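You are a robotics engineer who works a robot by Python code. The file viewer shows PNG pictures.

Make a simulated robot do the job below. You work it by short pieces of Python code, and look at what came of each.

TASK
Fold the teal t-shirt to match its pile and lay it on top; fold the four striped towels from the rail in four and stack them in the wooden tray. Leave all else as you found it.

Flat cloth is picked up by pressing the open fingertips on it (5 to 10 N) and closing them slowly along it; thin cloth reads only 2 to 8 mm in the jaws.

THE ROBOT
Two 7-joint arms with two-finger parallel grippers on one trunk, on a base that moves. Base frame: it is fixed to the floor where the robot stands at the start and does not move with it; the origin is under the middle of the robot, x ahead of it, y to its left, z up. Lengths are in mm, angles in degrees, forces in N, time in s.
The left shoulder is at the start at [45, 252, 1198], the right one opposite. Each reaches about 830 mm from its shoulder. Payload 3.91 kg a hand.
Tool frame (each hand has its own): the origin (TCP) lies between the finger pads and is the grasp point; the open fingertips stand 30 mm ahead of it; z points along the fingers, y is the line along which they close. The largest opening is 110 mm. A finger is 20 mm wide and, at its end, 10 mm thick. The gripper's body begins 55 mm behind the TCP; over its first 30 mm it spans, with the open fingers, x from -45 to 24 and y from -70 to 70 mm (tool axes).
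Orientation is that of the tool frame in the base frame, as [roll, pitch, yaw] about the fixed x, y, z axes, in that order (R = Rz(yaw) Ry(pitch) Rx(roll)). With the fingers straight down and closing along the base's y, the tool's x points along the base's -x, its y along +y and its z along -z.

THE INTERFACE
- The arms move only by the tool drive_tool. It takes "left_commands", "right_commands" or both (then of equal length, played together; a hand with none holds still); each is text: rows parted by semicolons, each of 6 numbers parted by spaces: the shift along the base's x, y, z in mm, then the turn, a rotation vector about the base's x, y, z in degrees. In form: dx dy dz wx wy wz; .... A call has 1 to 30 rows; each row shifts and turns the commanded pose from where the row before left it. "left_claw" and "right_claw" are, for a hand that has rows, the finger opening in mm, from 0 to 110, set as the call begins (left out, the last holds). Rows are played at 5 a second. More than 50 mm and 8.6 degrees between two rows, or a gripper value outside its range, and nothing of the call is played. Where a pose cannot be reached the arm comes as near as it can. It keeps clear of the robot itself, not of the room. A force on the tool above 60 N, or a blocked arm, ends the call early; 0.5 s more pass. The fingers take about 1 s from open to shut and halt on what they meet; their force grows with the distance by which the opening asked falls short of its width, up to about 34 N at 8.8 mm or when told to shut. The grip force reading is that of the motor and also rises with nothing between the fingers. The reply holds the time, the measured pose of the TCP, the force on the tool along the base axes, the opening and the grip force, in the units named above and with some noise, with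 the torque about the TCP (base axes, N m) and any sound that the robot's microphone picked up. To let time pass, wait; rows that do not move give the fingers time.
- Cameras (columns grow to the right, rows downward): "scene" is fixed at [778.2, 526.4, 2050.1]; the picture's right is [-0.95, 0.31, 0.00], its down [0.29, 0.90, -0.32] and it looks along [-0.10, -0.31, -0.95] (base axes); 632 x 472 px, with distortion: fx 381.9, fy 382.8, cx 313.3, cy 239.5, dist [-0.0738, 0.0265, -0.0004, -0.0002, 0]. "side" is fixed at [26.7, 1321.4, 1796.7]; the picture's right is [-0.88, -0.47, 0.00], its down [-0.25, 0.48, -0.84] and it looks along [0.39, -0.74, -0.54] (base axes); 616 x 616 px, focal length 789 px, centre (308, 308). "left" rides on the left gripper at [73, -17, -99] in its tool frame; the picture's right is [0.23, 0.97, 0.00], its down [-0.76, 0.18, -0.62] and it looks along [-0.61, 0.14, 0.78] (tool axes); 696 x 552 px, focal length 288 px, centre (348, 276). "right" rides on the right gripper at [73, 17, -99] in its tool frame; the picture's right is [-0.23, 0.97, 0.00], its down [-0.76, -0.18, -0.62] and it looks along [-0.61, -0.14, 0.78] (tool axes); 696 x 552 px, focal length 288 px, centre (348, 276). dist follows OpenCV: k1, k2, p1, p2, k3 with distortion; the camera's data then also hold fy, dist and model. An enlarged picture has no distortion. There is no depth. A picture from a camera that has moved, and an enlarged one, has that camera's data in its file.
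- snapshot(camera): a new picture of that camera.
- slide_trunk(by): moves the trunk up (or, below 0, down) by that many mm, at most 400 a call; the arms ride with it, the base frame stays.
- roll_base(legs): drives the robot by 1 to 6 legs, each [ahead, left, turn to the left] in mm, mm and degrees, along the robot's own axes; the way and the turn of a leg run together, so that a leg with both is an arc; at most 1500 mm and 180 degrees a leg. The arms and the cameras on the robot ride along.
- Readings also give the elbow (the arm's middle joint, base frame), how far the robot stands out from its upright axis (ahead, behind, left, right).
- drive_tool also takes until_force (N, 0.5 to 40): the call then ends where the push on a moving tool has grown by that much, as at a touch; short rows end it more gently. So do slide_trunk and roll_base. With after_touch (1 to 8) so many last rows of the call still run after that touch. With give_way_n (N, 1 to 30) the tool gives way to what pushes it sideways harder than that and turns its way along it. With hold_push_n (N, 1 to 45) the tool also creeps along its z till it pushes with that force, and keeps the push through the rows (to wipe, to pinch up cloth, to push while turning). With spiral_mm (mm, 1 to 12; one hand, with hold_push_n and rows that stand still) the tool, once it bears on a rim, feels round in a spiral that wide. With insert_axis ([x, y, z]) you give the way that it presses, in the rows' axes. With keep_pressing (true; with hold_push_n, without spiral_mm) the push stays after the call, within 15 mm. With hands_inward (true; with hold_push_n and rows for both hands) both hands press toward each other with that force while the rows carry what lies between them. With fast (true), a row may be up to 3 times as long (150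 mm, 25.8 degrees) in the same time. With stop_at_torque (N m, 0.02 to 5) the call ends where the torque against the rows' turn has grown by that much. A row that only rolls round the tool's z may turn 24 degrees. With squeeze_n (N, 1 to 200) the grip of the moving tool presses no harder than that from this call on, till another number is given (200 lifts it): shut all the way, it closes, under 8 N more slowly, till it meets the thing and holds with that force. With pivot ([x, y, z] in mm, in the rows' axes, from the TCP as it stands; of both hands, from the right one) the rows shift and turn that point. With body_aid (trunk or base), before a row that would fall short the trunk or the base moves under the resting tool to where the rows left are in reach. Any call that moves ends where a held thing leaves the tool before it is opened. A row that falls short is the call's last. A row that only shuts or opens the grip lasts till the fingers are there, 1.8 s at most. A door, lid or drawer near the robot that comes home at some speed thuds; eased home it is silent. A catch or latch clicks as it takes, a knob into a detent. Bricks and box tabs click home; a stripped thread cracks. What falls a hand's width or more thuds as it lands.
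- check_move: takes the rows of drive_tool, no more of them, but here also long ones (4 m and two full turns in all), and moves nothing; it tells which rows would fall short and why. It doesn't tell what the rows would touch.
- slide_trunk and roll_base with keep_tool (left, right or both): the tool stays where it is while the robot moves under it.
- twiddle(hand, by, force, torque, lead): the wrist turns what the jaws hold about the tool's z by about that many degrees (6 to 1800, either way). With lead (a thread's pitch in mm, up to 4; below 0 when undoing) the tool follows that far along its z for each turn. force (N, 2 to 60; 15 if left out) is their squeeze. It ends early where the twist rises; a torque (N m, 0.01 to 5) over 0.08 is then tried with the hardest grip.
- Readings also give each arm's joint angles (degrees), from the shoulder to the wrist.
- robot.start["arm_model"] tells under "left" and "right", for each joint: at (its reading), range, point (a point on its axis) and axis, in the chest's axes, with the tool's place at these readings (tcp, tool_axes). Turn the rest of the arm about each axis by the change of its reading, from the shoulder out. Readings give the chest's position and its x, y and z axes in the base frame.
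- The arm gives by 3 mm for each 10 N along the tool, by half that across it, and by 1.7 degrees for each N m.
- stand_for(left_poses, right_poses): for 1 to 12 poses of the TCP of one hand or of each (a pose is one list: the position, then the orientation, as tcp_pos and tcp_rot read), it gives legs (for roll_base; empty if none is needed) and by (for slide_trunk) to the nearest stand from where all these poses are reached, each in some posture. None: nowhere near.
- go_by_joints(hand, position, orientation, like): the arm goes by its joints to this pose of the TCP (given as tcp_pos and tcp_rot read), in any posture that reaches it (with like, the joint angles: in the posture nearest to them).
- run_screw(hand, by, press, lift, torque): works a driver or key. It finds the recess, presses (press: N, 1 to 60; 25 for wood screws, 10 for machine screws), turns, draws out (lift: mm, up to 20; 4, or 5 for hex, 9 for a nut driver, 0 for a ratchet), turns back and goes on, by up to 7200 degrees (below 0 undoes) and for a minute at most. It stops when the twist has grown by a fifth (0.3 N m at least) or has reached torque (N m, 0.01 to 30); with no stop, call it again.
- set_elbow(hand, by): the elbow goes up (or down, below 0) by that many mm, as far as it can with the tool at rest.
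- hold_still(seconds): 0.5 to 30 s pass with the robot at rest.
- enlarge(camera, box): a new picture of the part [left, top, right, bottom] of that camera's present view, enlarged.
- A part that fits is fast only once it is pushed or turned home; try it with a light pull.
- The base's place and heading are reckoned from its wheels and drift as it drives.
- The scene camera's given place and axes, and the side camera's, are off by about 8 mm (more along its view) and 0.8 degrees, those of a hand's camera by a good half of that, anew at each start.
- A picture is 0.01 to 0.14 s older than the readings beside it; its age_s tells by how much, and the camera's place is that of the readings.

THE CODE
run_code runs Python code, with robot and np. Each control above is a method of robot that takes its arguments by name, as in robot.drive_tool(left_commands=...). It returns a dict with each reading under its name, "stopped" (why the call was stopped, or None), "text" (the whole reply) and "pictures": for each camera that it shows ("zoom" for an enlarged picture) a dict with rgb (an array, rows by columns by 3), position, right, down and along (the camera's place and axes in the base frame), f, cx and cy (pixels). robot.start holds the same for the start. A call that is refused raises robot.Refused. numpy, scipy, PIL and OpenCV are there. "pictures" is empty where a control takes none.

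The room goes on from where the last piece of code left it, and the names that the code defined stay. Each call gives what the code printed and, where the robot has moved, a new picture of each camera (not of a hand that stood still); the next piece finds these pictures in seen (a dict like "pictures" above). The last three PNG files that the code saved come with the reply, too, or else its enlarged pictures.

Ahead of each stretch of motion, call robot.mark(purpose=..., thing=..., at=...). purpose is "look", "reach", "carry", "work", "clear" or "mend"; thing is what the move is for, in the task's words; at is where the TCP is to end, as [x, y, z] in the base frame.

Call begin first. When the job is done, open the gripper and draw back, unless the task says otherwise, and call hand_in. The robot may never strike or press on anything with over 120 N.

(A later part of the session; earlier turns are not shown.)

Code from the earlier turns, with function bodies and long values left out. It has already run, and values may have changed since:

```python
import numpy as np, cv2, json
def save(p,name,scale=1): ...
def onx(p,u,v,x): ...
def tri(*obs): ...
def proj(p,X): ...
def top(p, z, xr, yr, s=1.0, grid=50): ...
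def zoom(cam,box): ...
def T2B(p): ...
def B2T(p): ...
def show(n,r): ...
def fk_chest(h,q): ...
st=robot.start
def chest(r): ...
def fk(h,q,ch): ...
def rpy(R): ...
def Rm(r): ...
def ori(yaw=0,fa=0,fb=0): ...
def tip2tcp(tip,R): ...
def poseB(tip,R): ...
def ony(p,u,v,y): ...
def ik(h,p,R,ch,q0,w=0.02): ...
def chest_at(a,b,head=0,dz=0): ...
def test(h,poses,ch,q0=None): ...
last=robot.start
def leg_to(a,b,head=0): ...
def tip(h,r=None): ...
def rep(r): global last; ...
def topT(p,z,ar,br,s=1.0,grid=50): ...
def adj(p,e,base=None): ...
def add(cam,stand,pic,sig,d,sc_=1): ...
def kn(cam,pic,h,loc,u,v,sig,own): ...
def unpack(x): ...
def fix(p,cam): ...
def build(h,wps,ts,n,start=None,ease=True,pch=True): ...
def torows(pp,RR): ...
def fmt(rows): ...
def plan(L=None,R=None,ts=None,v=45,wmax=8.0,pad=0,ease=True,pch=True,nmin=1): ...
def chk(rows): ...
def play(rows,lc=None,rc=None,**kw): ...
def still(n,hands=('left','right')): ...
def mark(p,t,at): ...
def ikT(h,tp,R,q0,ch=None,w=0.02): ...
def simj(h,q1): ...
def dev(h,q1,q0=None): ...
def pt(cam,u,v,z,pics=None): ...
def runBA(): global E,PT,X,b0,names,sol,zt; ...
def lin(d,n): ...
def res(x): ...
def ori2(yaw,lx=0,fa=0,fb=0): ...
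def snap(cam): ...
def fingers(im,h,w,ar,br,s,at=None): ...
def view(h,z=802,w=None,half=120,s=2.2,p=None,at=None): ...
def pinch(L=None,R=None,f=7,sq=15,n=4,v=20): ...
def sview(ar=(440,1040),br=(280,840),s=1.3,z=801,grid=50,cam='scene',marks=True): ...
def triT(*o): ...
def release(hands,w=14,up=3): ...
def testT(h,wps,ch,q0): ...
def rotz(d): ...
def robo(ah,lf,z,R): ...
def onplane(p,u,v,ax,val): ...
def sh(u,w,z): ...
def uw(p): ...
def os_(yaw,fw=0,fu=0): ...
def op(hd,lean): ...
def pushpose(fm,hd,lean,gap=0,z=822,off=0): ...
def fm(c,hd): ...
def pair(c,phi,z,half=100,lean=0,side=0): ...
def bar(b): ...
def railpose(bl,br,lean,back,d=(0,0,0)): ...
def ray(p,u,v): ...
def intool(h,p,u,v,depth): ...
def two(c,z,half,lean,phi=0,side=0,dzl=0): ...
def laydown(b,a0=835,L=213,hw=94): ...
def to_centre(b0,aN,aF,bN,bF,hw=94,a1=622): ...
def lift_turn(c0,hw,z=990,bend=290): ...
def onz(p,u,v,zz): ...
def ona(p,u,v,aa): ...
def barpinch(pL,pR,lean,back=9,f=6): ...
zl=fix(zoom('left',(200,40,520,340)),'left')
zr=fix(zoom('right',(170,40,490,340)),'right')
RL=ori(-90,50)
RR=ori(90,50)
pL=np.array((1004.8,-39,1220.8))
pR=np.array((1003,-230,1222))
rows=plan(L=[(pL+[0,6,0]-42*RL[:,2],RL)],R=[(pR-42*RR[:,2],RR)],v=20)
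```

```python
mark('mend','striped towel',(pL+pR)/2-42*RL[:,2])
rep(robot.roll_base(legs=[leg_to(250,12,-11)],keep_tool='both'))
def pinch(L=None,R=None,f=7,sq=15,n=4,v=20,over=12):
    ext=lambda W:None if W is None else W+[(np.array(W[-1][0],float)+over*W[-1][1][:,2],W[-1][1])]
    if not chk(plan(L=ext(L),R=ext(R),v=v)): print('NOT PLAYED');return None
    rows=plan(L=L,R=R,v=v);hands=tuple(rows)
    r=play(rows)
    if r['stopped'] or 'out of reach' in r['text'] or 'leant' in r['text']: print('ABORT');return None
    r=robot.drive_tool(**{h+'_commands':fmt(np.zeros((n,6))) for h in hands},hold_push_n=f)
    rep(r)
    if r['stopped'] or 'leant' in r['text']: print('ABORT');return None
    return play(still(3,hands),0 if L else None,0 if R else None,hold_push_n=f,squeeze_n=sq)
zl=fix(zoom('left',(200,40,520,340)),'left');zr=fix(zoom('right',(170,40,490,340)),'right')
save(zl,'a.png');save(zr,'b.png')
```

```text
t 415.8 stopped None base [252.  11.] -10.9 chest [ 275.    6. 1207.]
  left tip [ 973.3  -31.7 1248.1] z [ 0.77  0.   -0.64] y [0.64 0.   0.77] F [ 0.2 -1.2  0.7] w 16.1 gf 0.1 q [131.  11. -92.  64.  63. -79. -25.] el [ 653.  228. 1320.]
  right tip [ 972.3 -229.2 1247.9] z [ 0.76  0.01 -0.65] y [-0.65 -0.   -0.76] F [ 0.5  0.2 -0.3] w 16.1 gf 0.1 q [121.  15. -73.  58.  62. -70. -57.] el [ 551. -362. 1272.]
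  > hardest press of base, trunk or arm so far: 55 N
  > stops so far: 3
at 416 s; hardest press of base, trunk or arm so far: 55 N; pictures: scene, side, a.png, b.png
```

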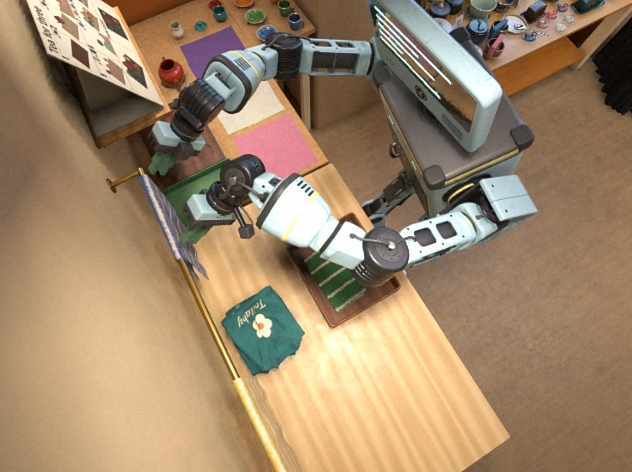

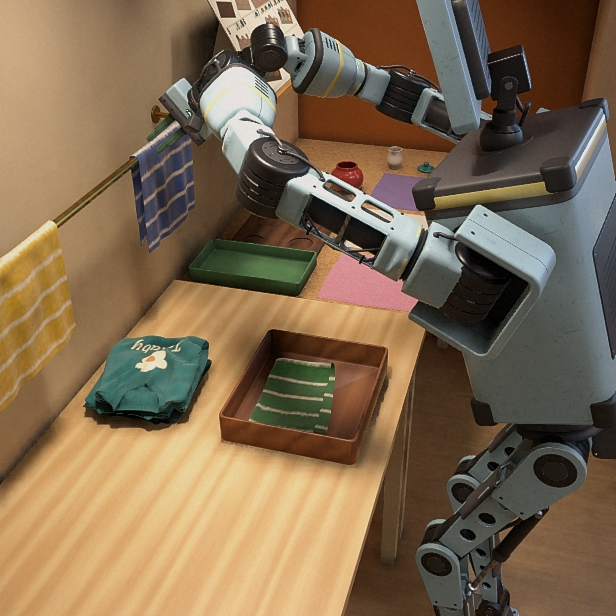

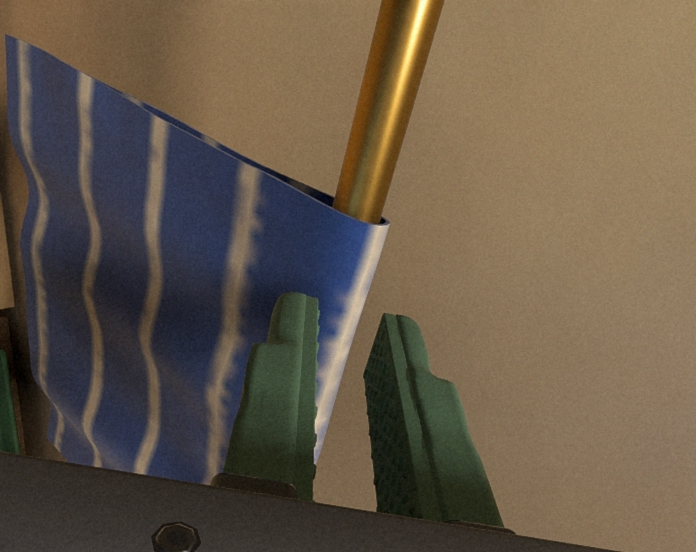

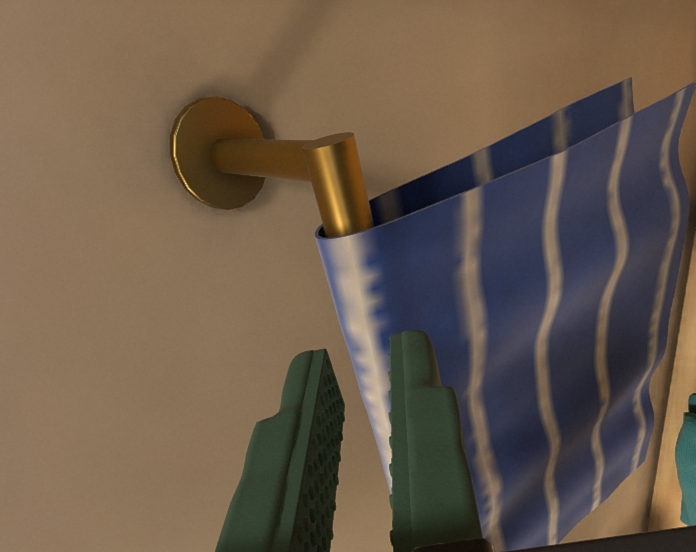

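```python
for d in(42,48):
    print(d,'L bar',intool('left',zl,333,203,d),intool('left',zl,381,217,d))
    print(d,'R bar',intool('right',zr,325,232,d),intool('right',zr,373,224,d))
print('L edge',intool('left',zl,358,221,38),'R edge',intool('right',zr,348,236,38))
```

```text
42 L bar (array([1000.1,   -9.4, 1214.8]), array([22.2, -8.3, 42. ])) (array([1010. ,  -10.3, 1226.6]), array([21.3,  7.2, 42. ]))
42 R bar (array([1009.8, -255.9, 1227.1]), array([27. , -8.2, 42. ])) (array([1000.2, -255. , 1215.6]), array([26. ,  6.7, 42. ]))
48 L bar (array([1004.9,  -11. , 1211.2]), array([20.6, -7.9, 48. ])) (array([1015.2,  -11.9, 1223.5]), array([19.6,  8.1, 48. ]))
48 R bar (array([1015.1, -254.3, 1224. ]), array([25.3, -9.3, 48. ])) (array([1005.1, -253.3, 1212.2]), array([24.3,  6.2, 48. ]))
L edge (array([1002.4,  -11.8, 1223.7]), array([19.8,  0. , 38. ])) R edge (array([1002.2, -254.4, 1224.2]), array([25.4, -1.1, 38. ]))
at 416 s; hardest press of base, trunk or arm so far: 55 N; pictures: none, as the robot has not moved
```

```python
barpinch((1007.3,-37,1219.2),(1007.5,-229.5,1219.8),50,back=8)
zl=fix(zoom('left',(200,40,520,340)),'left');zr=fix(zoom('right',(170,40,490,340)),'right')
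save(np.hstack([zl['rgb'],zr['rgb']]),'a.png')
```

```text
4 rows: every row is in reach
t 417.1 stopped None base [252.  11.] -10.9 chest [ 275.    6. 1207.]
  left tip [1001.3  -37.6 1224.5] z [ 0.77  0.   -0.64] y [0.64 0.   0.77] F [ 0.2 -1.4  0.5] w 16.1 gf 0.0 q [128.   8. -92.  56.  61. -75. -28.] el [ 657.  207. 1303.]
  right tip [1000.6 -229.7 1224.9] z [ 0.76  0.   -0.64] y [-0.64 -0.   -0.76] F [ 0.5  0.2 -0.3] w 16.1 gf 0.0 q [119.  10. -73.  48.  62. -65. -62.] el [ 562. -336. 1264.]
  > left joints allow a turn about the tool's z of: [140.0, -240.0]
  > right joints allow a turn about the tool's z of: [260.0, -110.0]
  > hardest press of base, trunk or arm so far: 55 N
  > stops so far: 3
t 418.2 stopped None base [252.  11.] -10.9 chest [ 273.    6. 1207.]
  left tip [1004.8  -37.3 1221. ] z [ 0.77  0.   -0.64] y [0.64 0.   0.77] F [-0.9 -1.1  2.7] w 16.3 gf 1.0 q [127.   8. -92.  55.  61. -74. -29.] el [ 657.  204. 1300.]
  right tip [1006.5 -229.6 1221.2] z [ 0.77  0.   -0.64] y [-0.64 -0.   -0.77] F [-4.5 -0.9  2.5] w 16.3 gf 0.5 q [119.   8. -73.  44.  62. -64. -64.] el [ 564. -326. 1263.]
  > left joints allow a turn about the tool's z of: [140.0, -240.0]
  > right joints allow a turn about the tool's z of: [250.0, -110.0]
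  > hardest press of base, trunk or arm so far: 55 N
  > stops so far: 3
t 419.9 stopped None base [253.  11.] -10.9 chest [ 273.    6. 1207.]
  left tip [1001.9  -38.4 1222.9] z [ 0.77 -0.   -0.64] y [0.64 0.   0.77] F [-4.1 -1.3  4.1] w 1.8 gf 15.1 q [127.   8. -92.  55.  61. -74. -29.] el [ 658.  206. 1300.]
  right tip [1003.8 -228.5 1223.4] z [ 0.77 -0.   -0.64] y [-0.64 -0.   -0.77] F [-6.1  1.1  3.6] w 2.0 gf 16.2 q [119.   9. -73.  46.  61. -64. -63.] el [ 564. -330. 1262.]
  > left joints allow a turn about the tool's z of: [140.0, -240.0]
  > right joints allow a turn about the tool's z of: [250.0, -110.0]
  > hardest press of base, trunk or arm so far: 55 N
  > stops so far: 3
at 420 s; hardest press of base, trunk or arm so far: 55 N; pictures: scene, right, left, side, a.png
```

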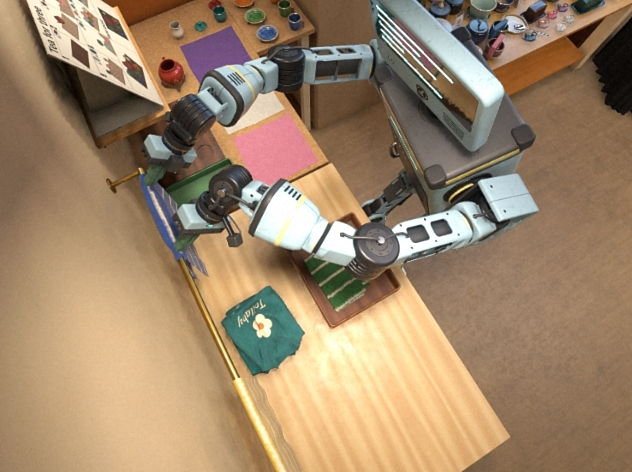

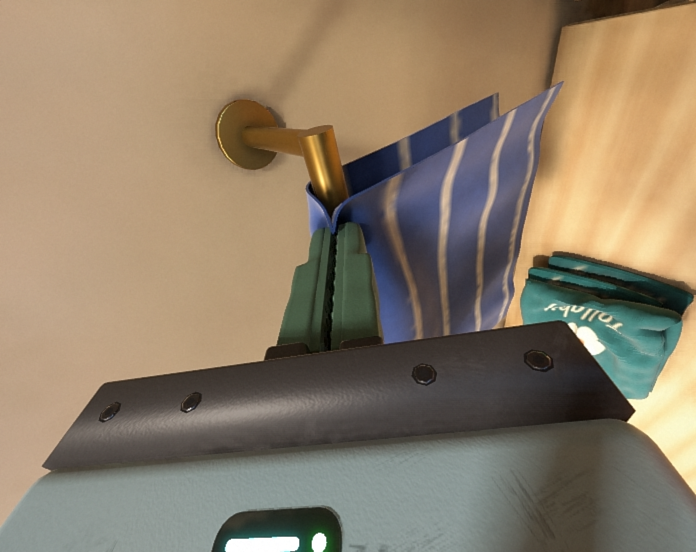

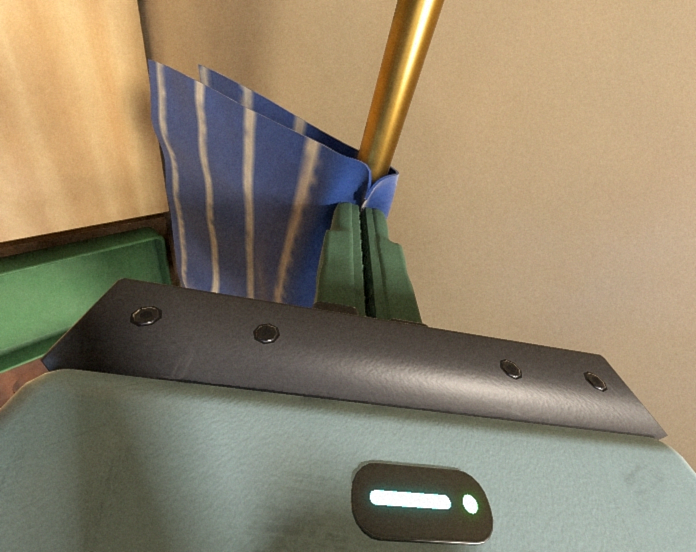

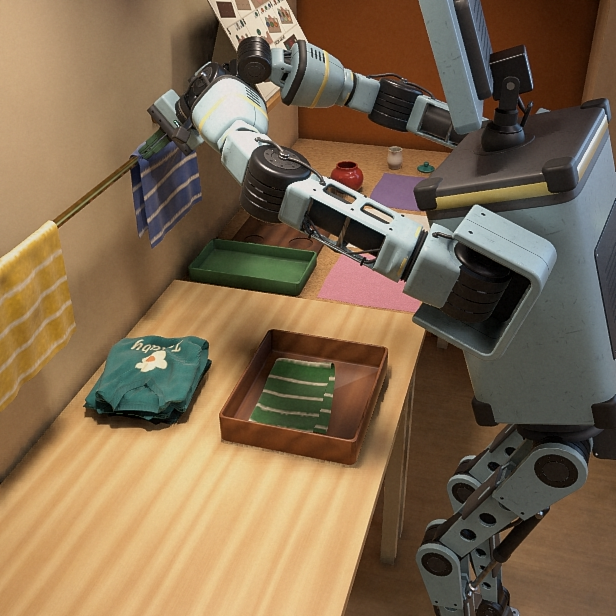

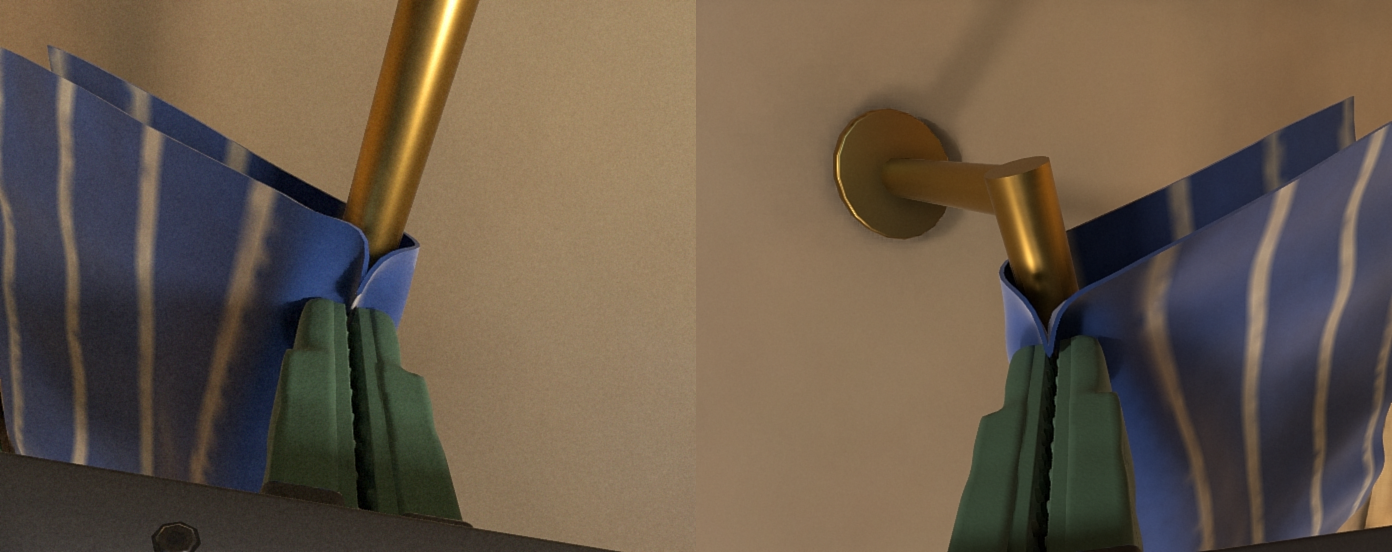

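```python
b=-133.5;hw=96
mark('carry','striped towel',(818,-45,1330))
w=[two((985,b),1248,hw,50),two((925,b+5),1325,hw,50,-1),two((855,b+30),1385,hw,52,-5),two((818,-45),1330,hw,42,-11)]
rows=plan(L=[x[0] for x in w],R=[x[1] for x in w],v=34)
if chk(rows): play(rows)
save(np.hstack([snap('left')['rgb'],snap('right')['rgb']]),'a.png')
```

```text
12 rows: every row is in reach
t 423.3 stopped None base [252.  11.] -10.9 chest [ 275.    6. 1207.]
  left tip [ 840.4   50.  1326.8] z [ 0.66 -0.12 -0.74] y [ 0.73 -0.15  0.67] F [-0.1 -1.6  0.2] w 1.5 gf 14.6 q [140.  31. -80.  92.  80. -94. -31.] el [ 621.  345. 1356.]
  right tip [ 803.2 -140.4 1326.7] z [ 0.66 -0.12 -0.74] y [-0.73  0.15 -0.67] F [ 0.5  1.  -0.1] w 2.0 gf 15.7 q [ 132.   13.  -69.   82.   69. -103.  -26.] el [ 531. -351. 1339.]
  > left joints allow a turn about the tool's z of: [140.0, -210.0]
  > right joints allow a turn about the tool's z of: [200.0, -140.0]
  > hardest press of base, trunk or arm so far: 55 N
  > stops so far: 3
at 424 s; hardest press of base, trunk or arm so far: 55 N; pictures: scene, right, left, side, a.png
```

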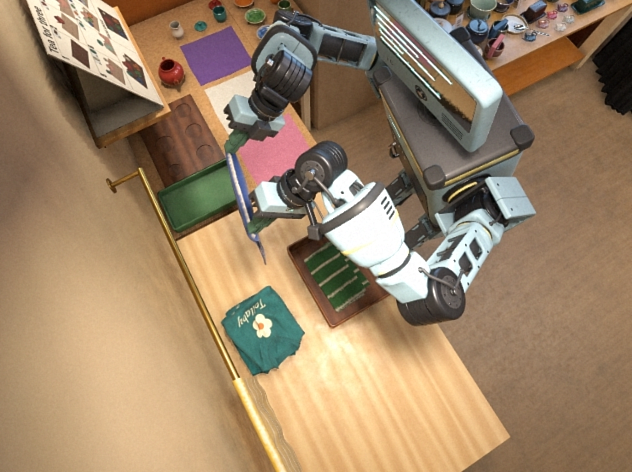

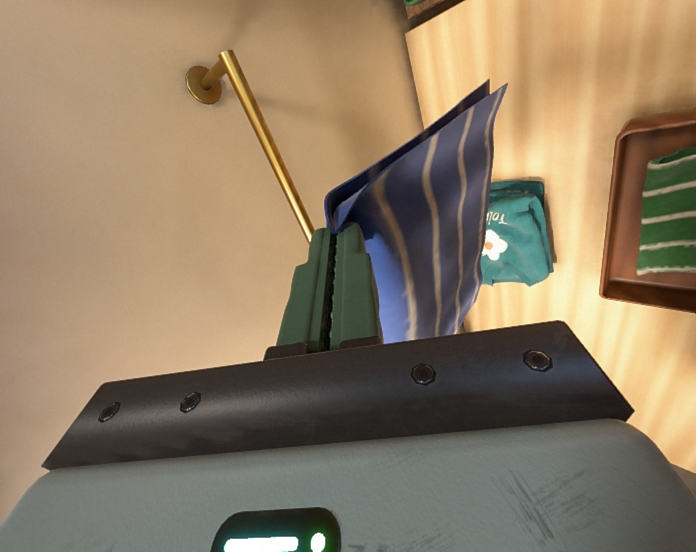

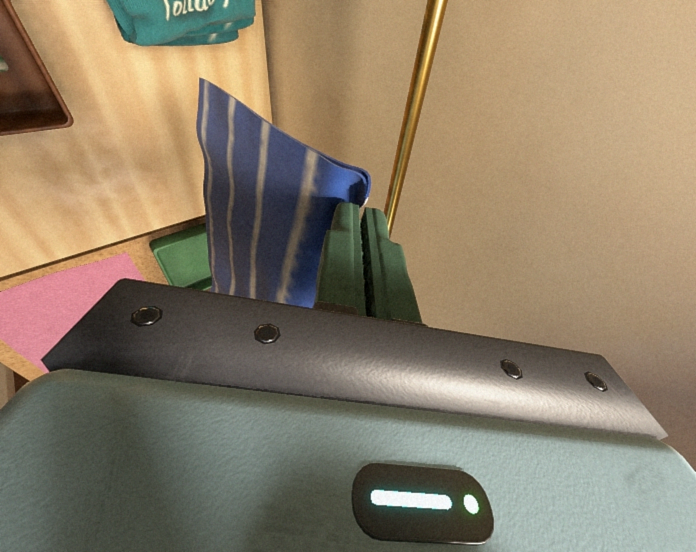

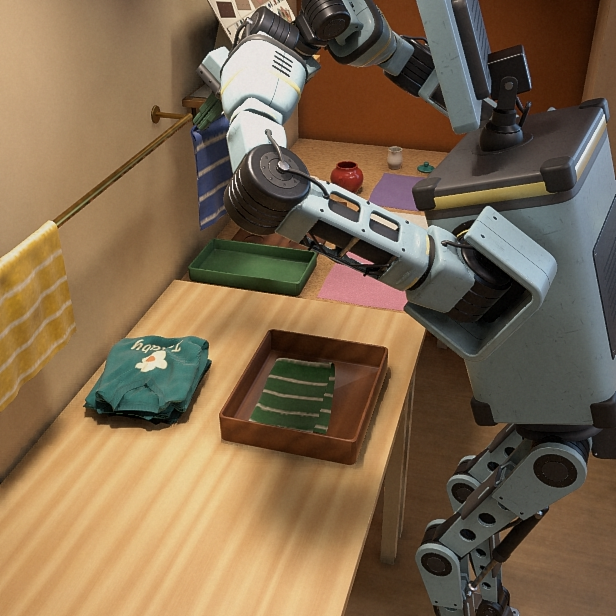

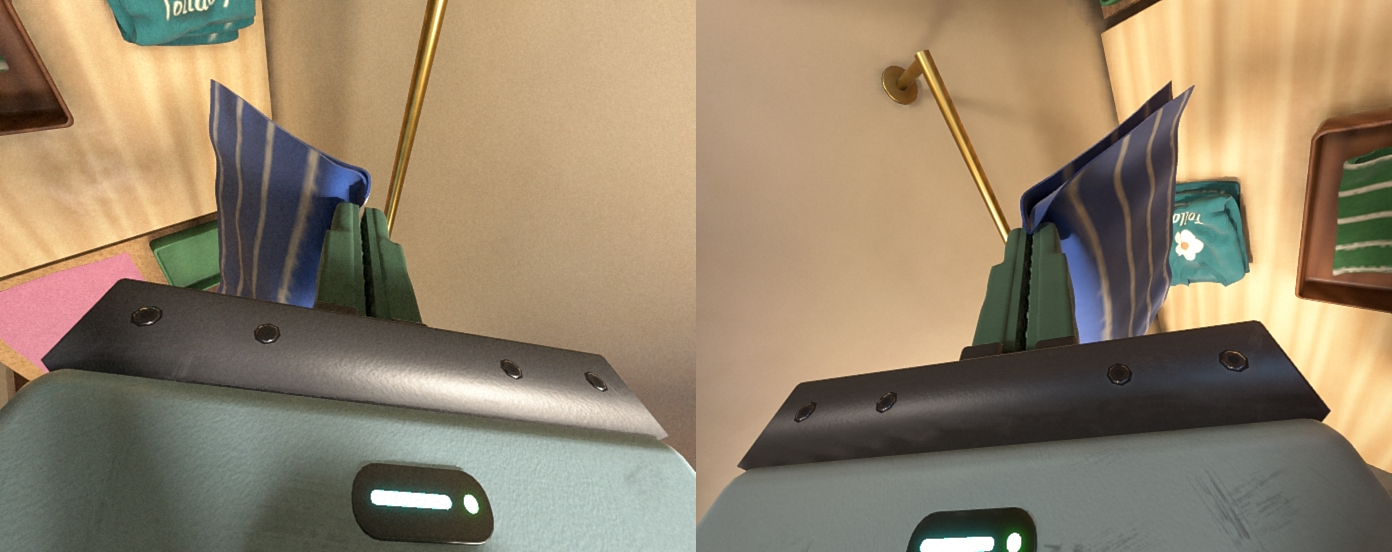

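```python
mark('carry','striped towel',(622,435,811))
rep(robot.roll_base(legs=[leg_to(250,330,0)]))
w=[two((850,410),1200,96,32),two((850,435),1060,96,22)]
rows=plan(L=[x[0] for x in w],R=[x[1] for x in w],v=36)
if chk(rows): play(rows)
robot.hold_still(seconds=0.5) if False else None
zs1=fix(zoom('side',(60,280,260,500)),'side');save(zs1,'a.png')
pl=snap('left');pr=snap('right');save(np.hstack([pl['rgb'],pr['rgb']]),'b.png')
```

```text
t 427.6 stopped None base [251. 341.] 0.2 chest [ 273.  338. 1207.]
  left tip [ 820.7  486.7 1326.9] z [ 0.67  0.   -0.74] y [ 0.74 -0.01  0.67] F [ 0.2 -1.7  0.2] w 1.5 gf 14.8 q [140.  31. -80.  92.  80. -94. -31.] el [ 550.  736. 1356.]
  right tip [ 819.2  292.2 1326.4] z [ 0.67  0.   -0.75] y [-0.75  0.   -0.67] F [0.4 1.  0.1] w 2.0 gf 16.2 q [ 132.   13.  -69.   82.   69. -103.  -27.] el [ 592.   36. 1339.]
  > hardest press of base, trunk or arm so far: 55 N
  > stops so far: 3
9 rows: every row is in reach
t 430.1 stopped None base [251. 341.] 0.2 chest [ 273.  338. 1208.]
  left tip [ 850.2  531.5 1060.1] z [ 0.37 -0.   -0.93] y [0.93 0.   0.37] F [-0.2 -1.  -0.1] w 1.5 gf 14.0 q [116.  38. -88.  94.  77. -83. -33.] el [ 572.  769. 1233.]
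  right tip [ 850.   339.6 1060. ] z [ 0.37 -0.   -0.93] y [-0.93  0.   -0.37] F [0.4 0.9 0.1] w 2.0 gf 16.0 q [109.   7. -78.  75.  66. -93. -25.] el [ 625.   74. 1204.]
  > left joints allow a turn about the tool's z of: [140.0, -210.0]
  > right joints allow a turn about the tool's z of: [220.0, -150.0]
  > hardest press of base, trunk or arm so far: 55 N
  > stops so far: 3
at 431 s; hardest press of base, trunk or arm so far: 55 N; pictures: scene, right, left, side, a.png, b.png
```

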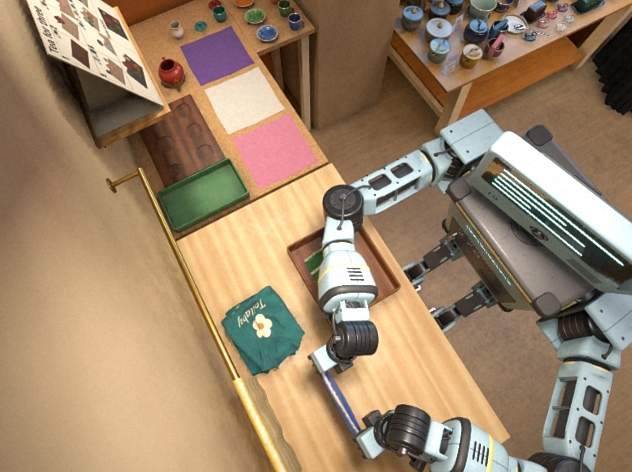

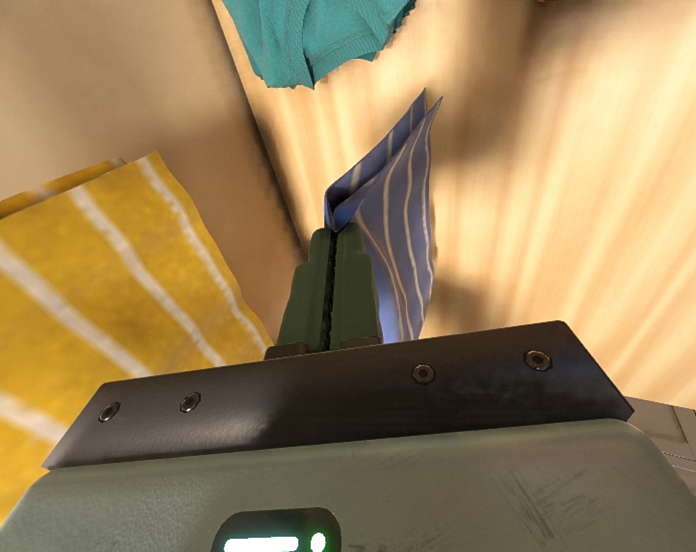

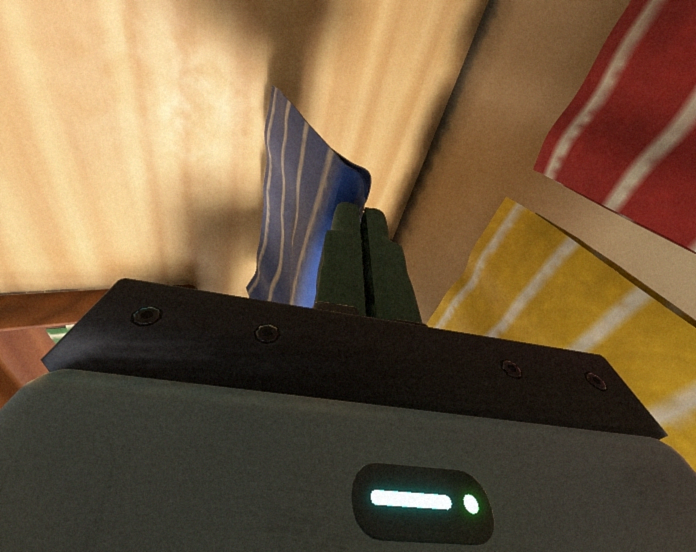

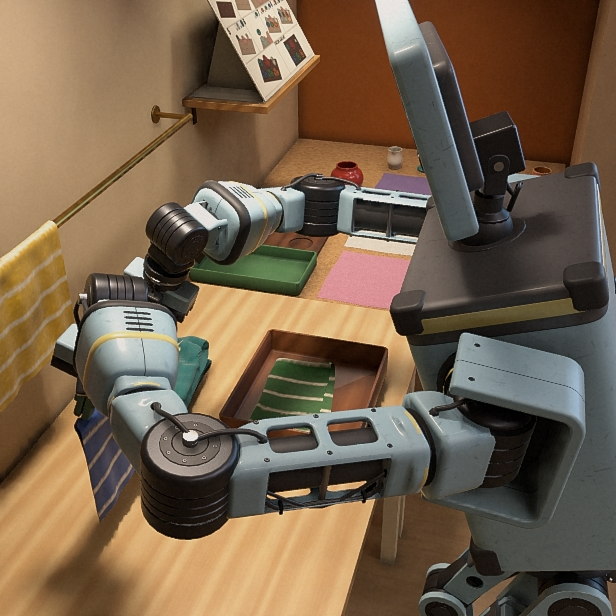

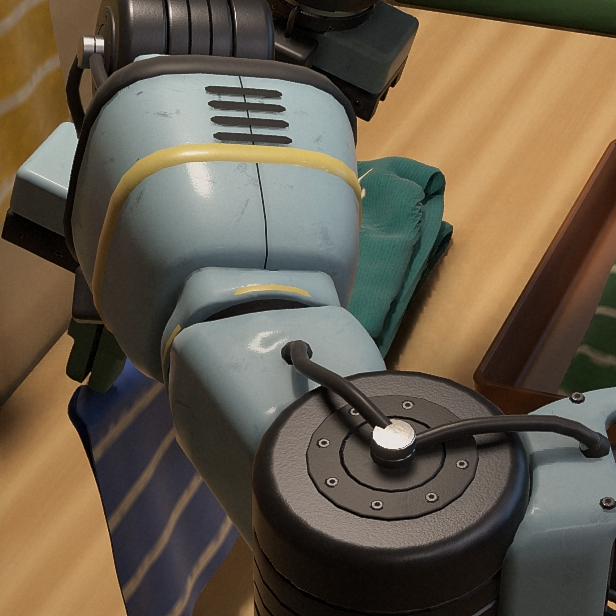

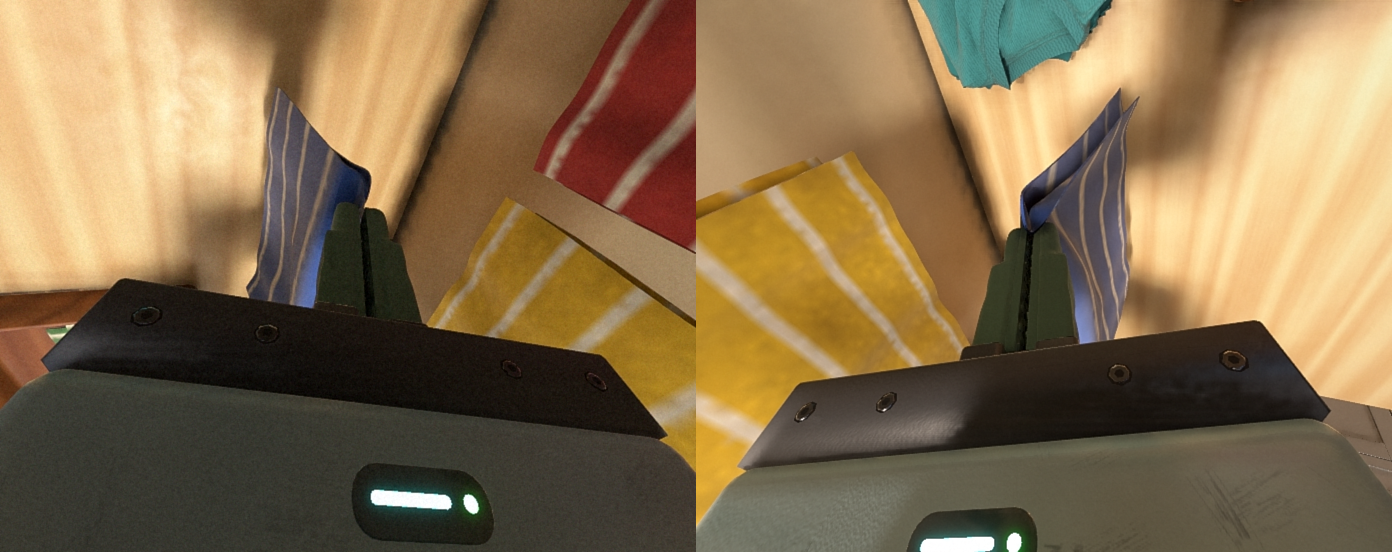

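```python
def laydown2(b,hw,a0=835,L=213):
    w=[two((a0,b),1010,hw,20),two((a0-50,b),962,hw,22),two((a0-135,b),882,hw,27),two((a0-L+8,b),815,hw,32),two((a0-L,b),811,hw,33)]
    return plan(L=[x[0] for x in w],R=[x[1] for x in w],v=34)
rows=laydown2(435,96)
if chk(rows): play(rows)
save(sview((540,940),(240,640),s=2,z=802),'a.png')
save(np.hstack([view('left',half=230,s=1.5),view('right',half=230,s=1.5)]),'b.png')
```

```text
12 rows: every row is in reach
t 433.8 stopped None base [251. 341.] 0.2 chest [ 273.  338. 1208.]
  left tip [621.7 530.7 811.4] z [ 0.54 -0.   -0.84] y [0.84 0.   0.54] F [ 0.2 -1.3  0.5] w 1.5 gf 14.2 q [  84.   50. -111.  135.   15.  -80.   12.] el [ 503.  825. 1091.]
  right tip [621.7 339.  811.3] z [ 0.55  0.   -0.84] y [-0.84 -0.   -0.55] F [0.3 1.  0.1] w 1.8 gf 15.9 q [  82.   12. -106.  117.   25.  -96.   20.] el [ 582.   45. 1042.]
  > left joints allow a turn about the tool's z of: [210.0, -250.0]
  > right joints allow a turn about the tool's z of: [220.0, -160.0]
  > hardest press of base, trunk or arm so far: 55 N
  > stops so far: 3
at 434 s; hardest press of base, trunk or arm so far: 55 N; pictures: scene, right, left, side, a.png, b.png
```

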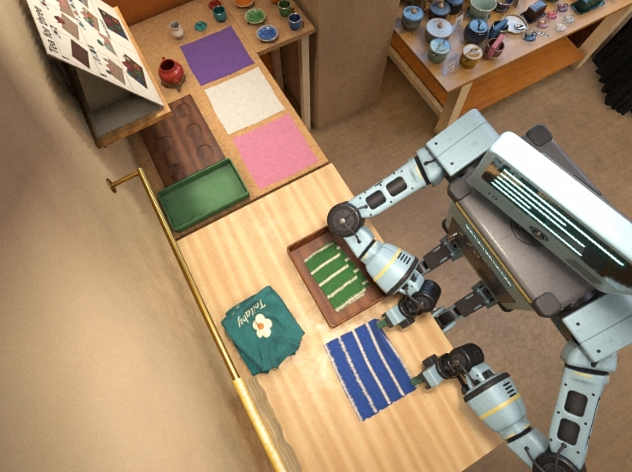

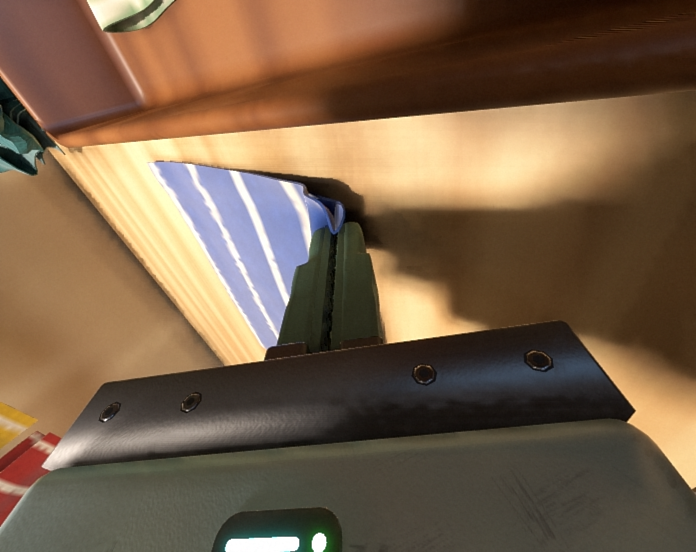

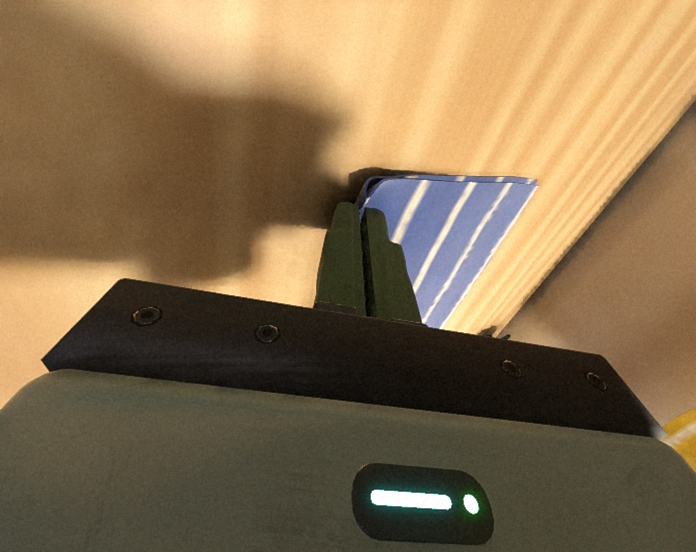

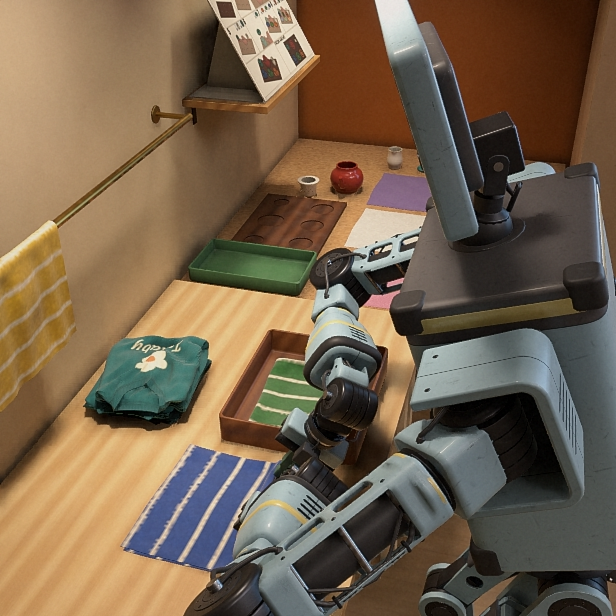

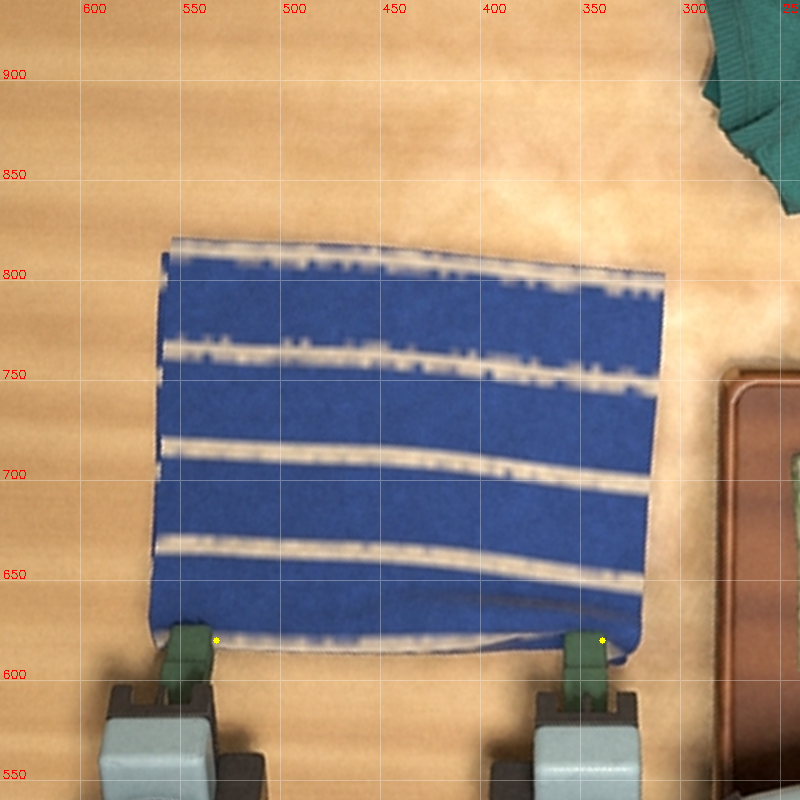

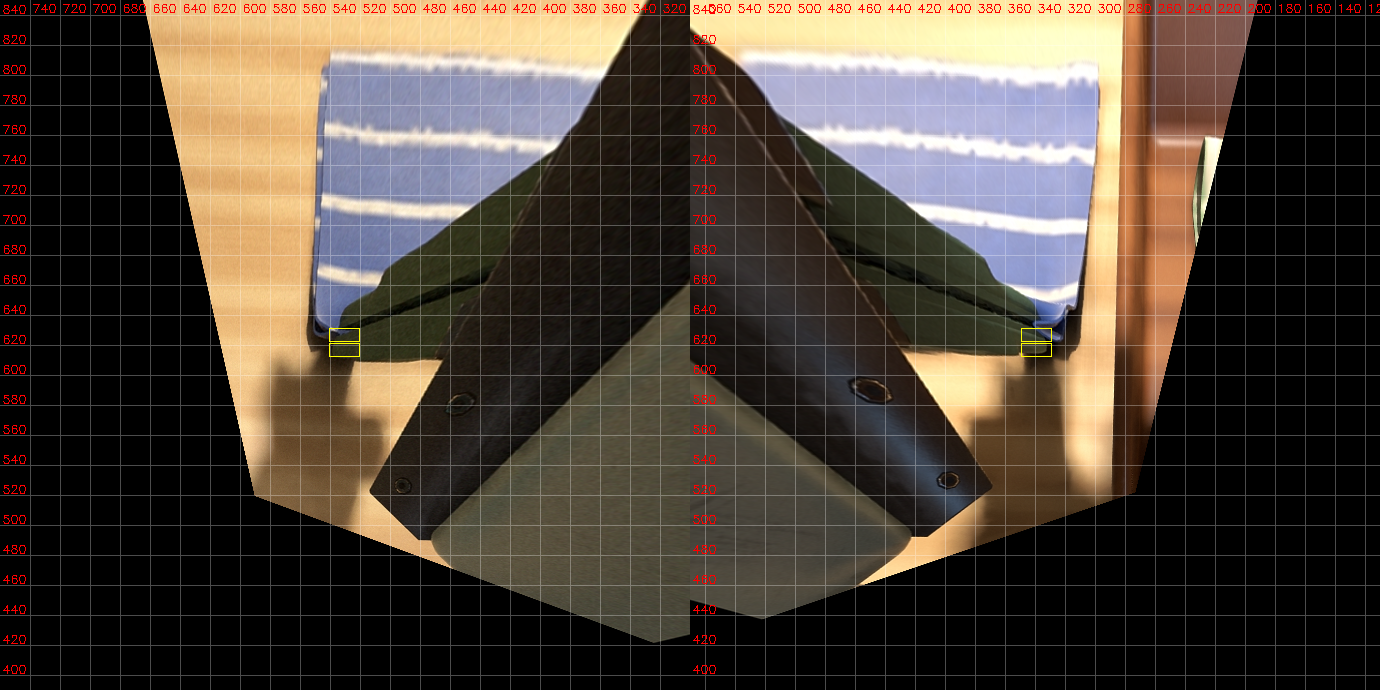

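```python
def to_centre(b0,aN,aF,bN,bF,hw=96,a1=622,yaw=0,w=56):
    mark('clear','striped towel',(a1,b0,815))
    release(('left','right'),w=16,up=1)
    mark('reach','striped towel',((aN+aF)/2,(bN+bF)/2,802))
    L=[((a1-14,b0+hw,842),ori(-94,28)),((725,b0+hw-10,875),ori(-135,10)),((aF,bF,828),ori(-180+yaw,0))]
    R=[((a1-14,b0-hw,842),ori(86,28)),((612,b0-hw+50,875),ori(45,12)),((aN,bN,828),ori(yaw,0))]
    rows=plan(L=L,R=R,v=40)
    if chk(rows):
        play({h:r[:2] for h,r in rows.items()}) if False else None
        play(rows,lc=w,rc=w)
# the fingers open wide only while they rise: check that the lower finger stays off the table
rows_t=plan(L=[((608,531,842),ori(-94,28)),((725,521,875),ori(-135,10)),((787,431,828),ori(-183,0))],R=[((608,339,842),ori(86,28)),((612,389,875),ori(45,12)),((636,439,828),ori(-3,0))],v=40)
print(np.round(np.cumsum(rows_t['left'][:,2])+811,0), np.round(np.cumsum(rows_t['left'][:,0]),0))
```

```text
[829. 848. 859. 867. 873. 877. 879. 878. 874. 868. 860. 849. 838. 832.] [ -8. -10.   5.  30.  60.  89. 112. 127. 143. 158. 172. 185. 194. 198.]
at 434 s; hardest press of base, trunk or arm so far: 55 N; pictures: none, as the robot has not moved
```

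```python
def to_centre(b0,aN,aF,bN,bF,hw=96,a1=622,yaw=0,w=56):
    mark('clear','striped towel',(a1-14,b0,842))
    rows=plan(L=[((a1-14,b0+hw,842),ori(-94,28))],R=[((a1-14,b0-hw,842),ori(86,28))],v=20)
    play({h:np.vstack([lin([0,0,0.5],1),np.zeros((1,6)),r]) for h,r in rows.items()},18,18)
    mark('reach','striped towel',((aN+aF)/2,(bN+bF)/2,802))
    L=[((715,b0+hw-10,875),ori(-135,10)),((aF,bF,828),ori(-180+yaw,0))]
    R=[((612,b0-hw+50,870),ori(45,12)),((aN,bN,828),ori(yaw,0))]
    rows=plan(L=L,R=R,v=40)
    if chk(rows): play(rows,lc=w,rc=w)
to_centre(435,636,787,439,431,yaw=-3)
save(np.hstack([view('left',half=170,s=2),view('right',half=170,s=2)]),'b.png')
save(sview((540,940),(240,640),s=2,z=802),'a.png')
```

```text
t 435.4 stopped None base [251. 341.] 0.2 chest [ 273.  338. 1208.]
  left tip [607.7 531.5 842.5] z [ 0.47 -0.   -0.88] y [ 0.88 -0.07  0.47] F [-0.2 -0.7  0. ] w 17.6 gf 0.0 q [  89.   51. -109.  140.   26.  -83.    6.] el [ 507.  831. 1112.]
  right tip [608.  338.7 842.1] z [ 0.47 -0.   -0.88] y [-0.88  0.07 -0.47] F [0.1 0.6 0.1] w 17.8 gf 0.2 q [  83.   13. -100.  121.   33. -100.   22.] el [ 587.   42. 1051.]
  > left joints allow a turn about the tool's z of: [210.0, -260.0]
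  > right joints allow a turn about the tool's z of: [210.0, -200.0]
  > hardest press of base, trunk or arm so far: 55 N
  > stops so far: 3
13 rows: every row is in reach
t 438.5 stopped None base [251. 341.] 0.2 chest [ 273.  338. 1207.]
  left tip [787.4 430.2 827.8] z [ 0.  0. -1.] y [-0.05 -1.   -0.  ] F [ 0.1 -0.1 -0.1] w 55.7 gf 0.1 q [ 102.   18. -106.   76.   87.  -71. -123.] el [ 615.  665. 1150.]
  right tip [636.4 439.2 828.7] z [ 0.  0. -1.] y [0.05 1.   0.  ] F [0.1 0.6 0.2] w 55.9 gf 0.1 q [ 75.  -4. -78.  84.  54. -99.  84.] el [ 567.  140. 1018.]
  > left joints allow a turn about the tool's z of: [40.0, -290.0]
  > right joints allow a turn about the tool's z of: [100.0, -260.0]
  > hardest press of base, trunk or arm so far: 55 N
  > stops so far: 3
at 438 s; hardest press of base, trunk or arm so far: 55 N; pictures: scene, right, left, side, b.png, a.png
```

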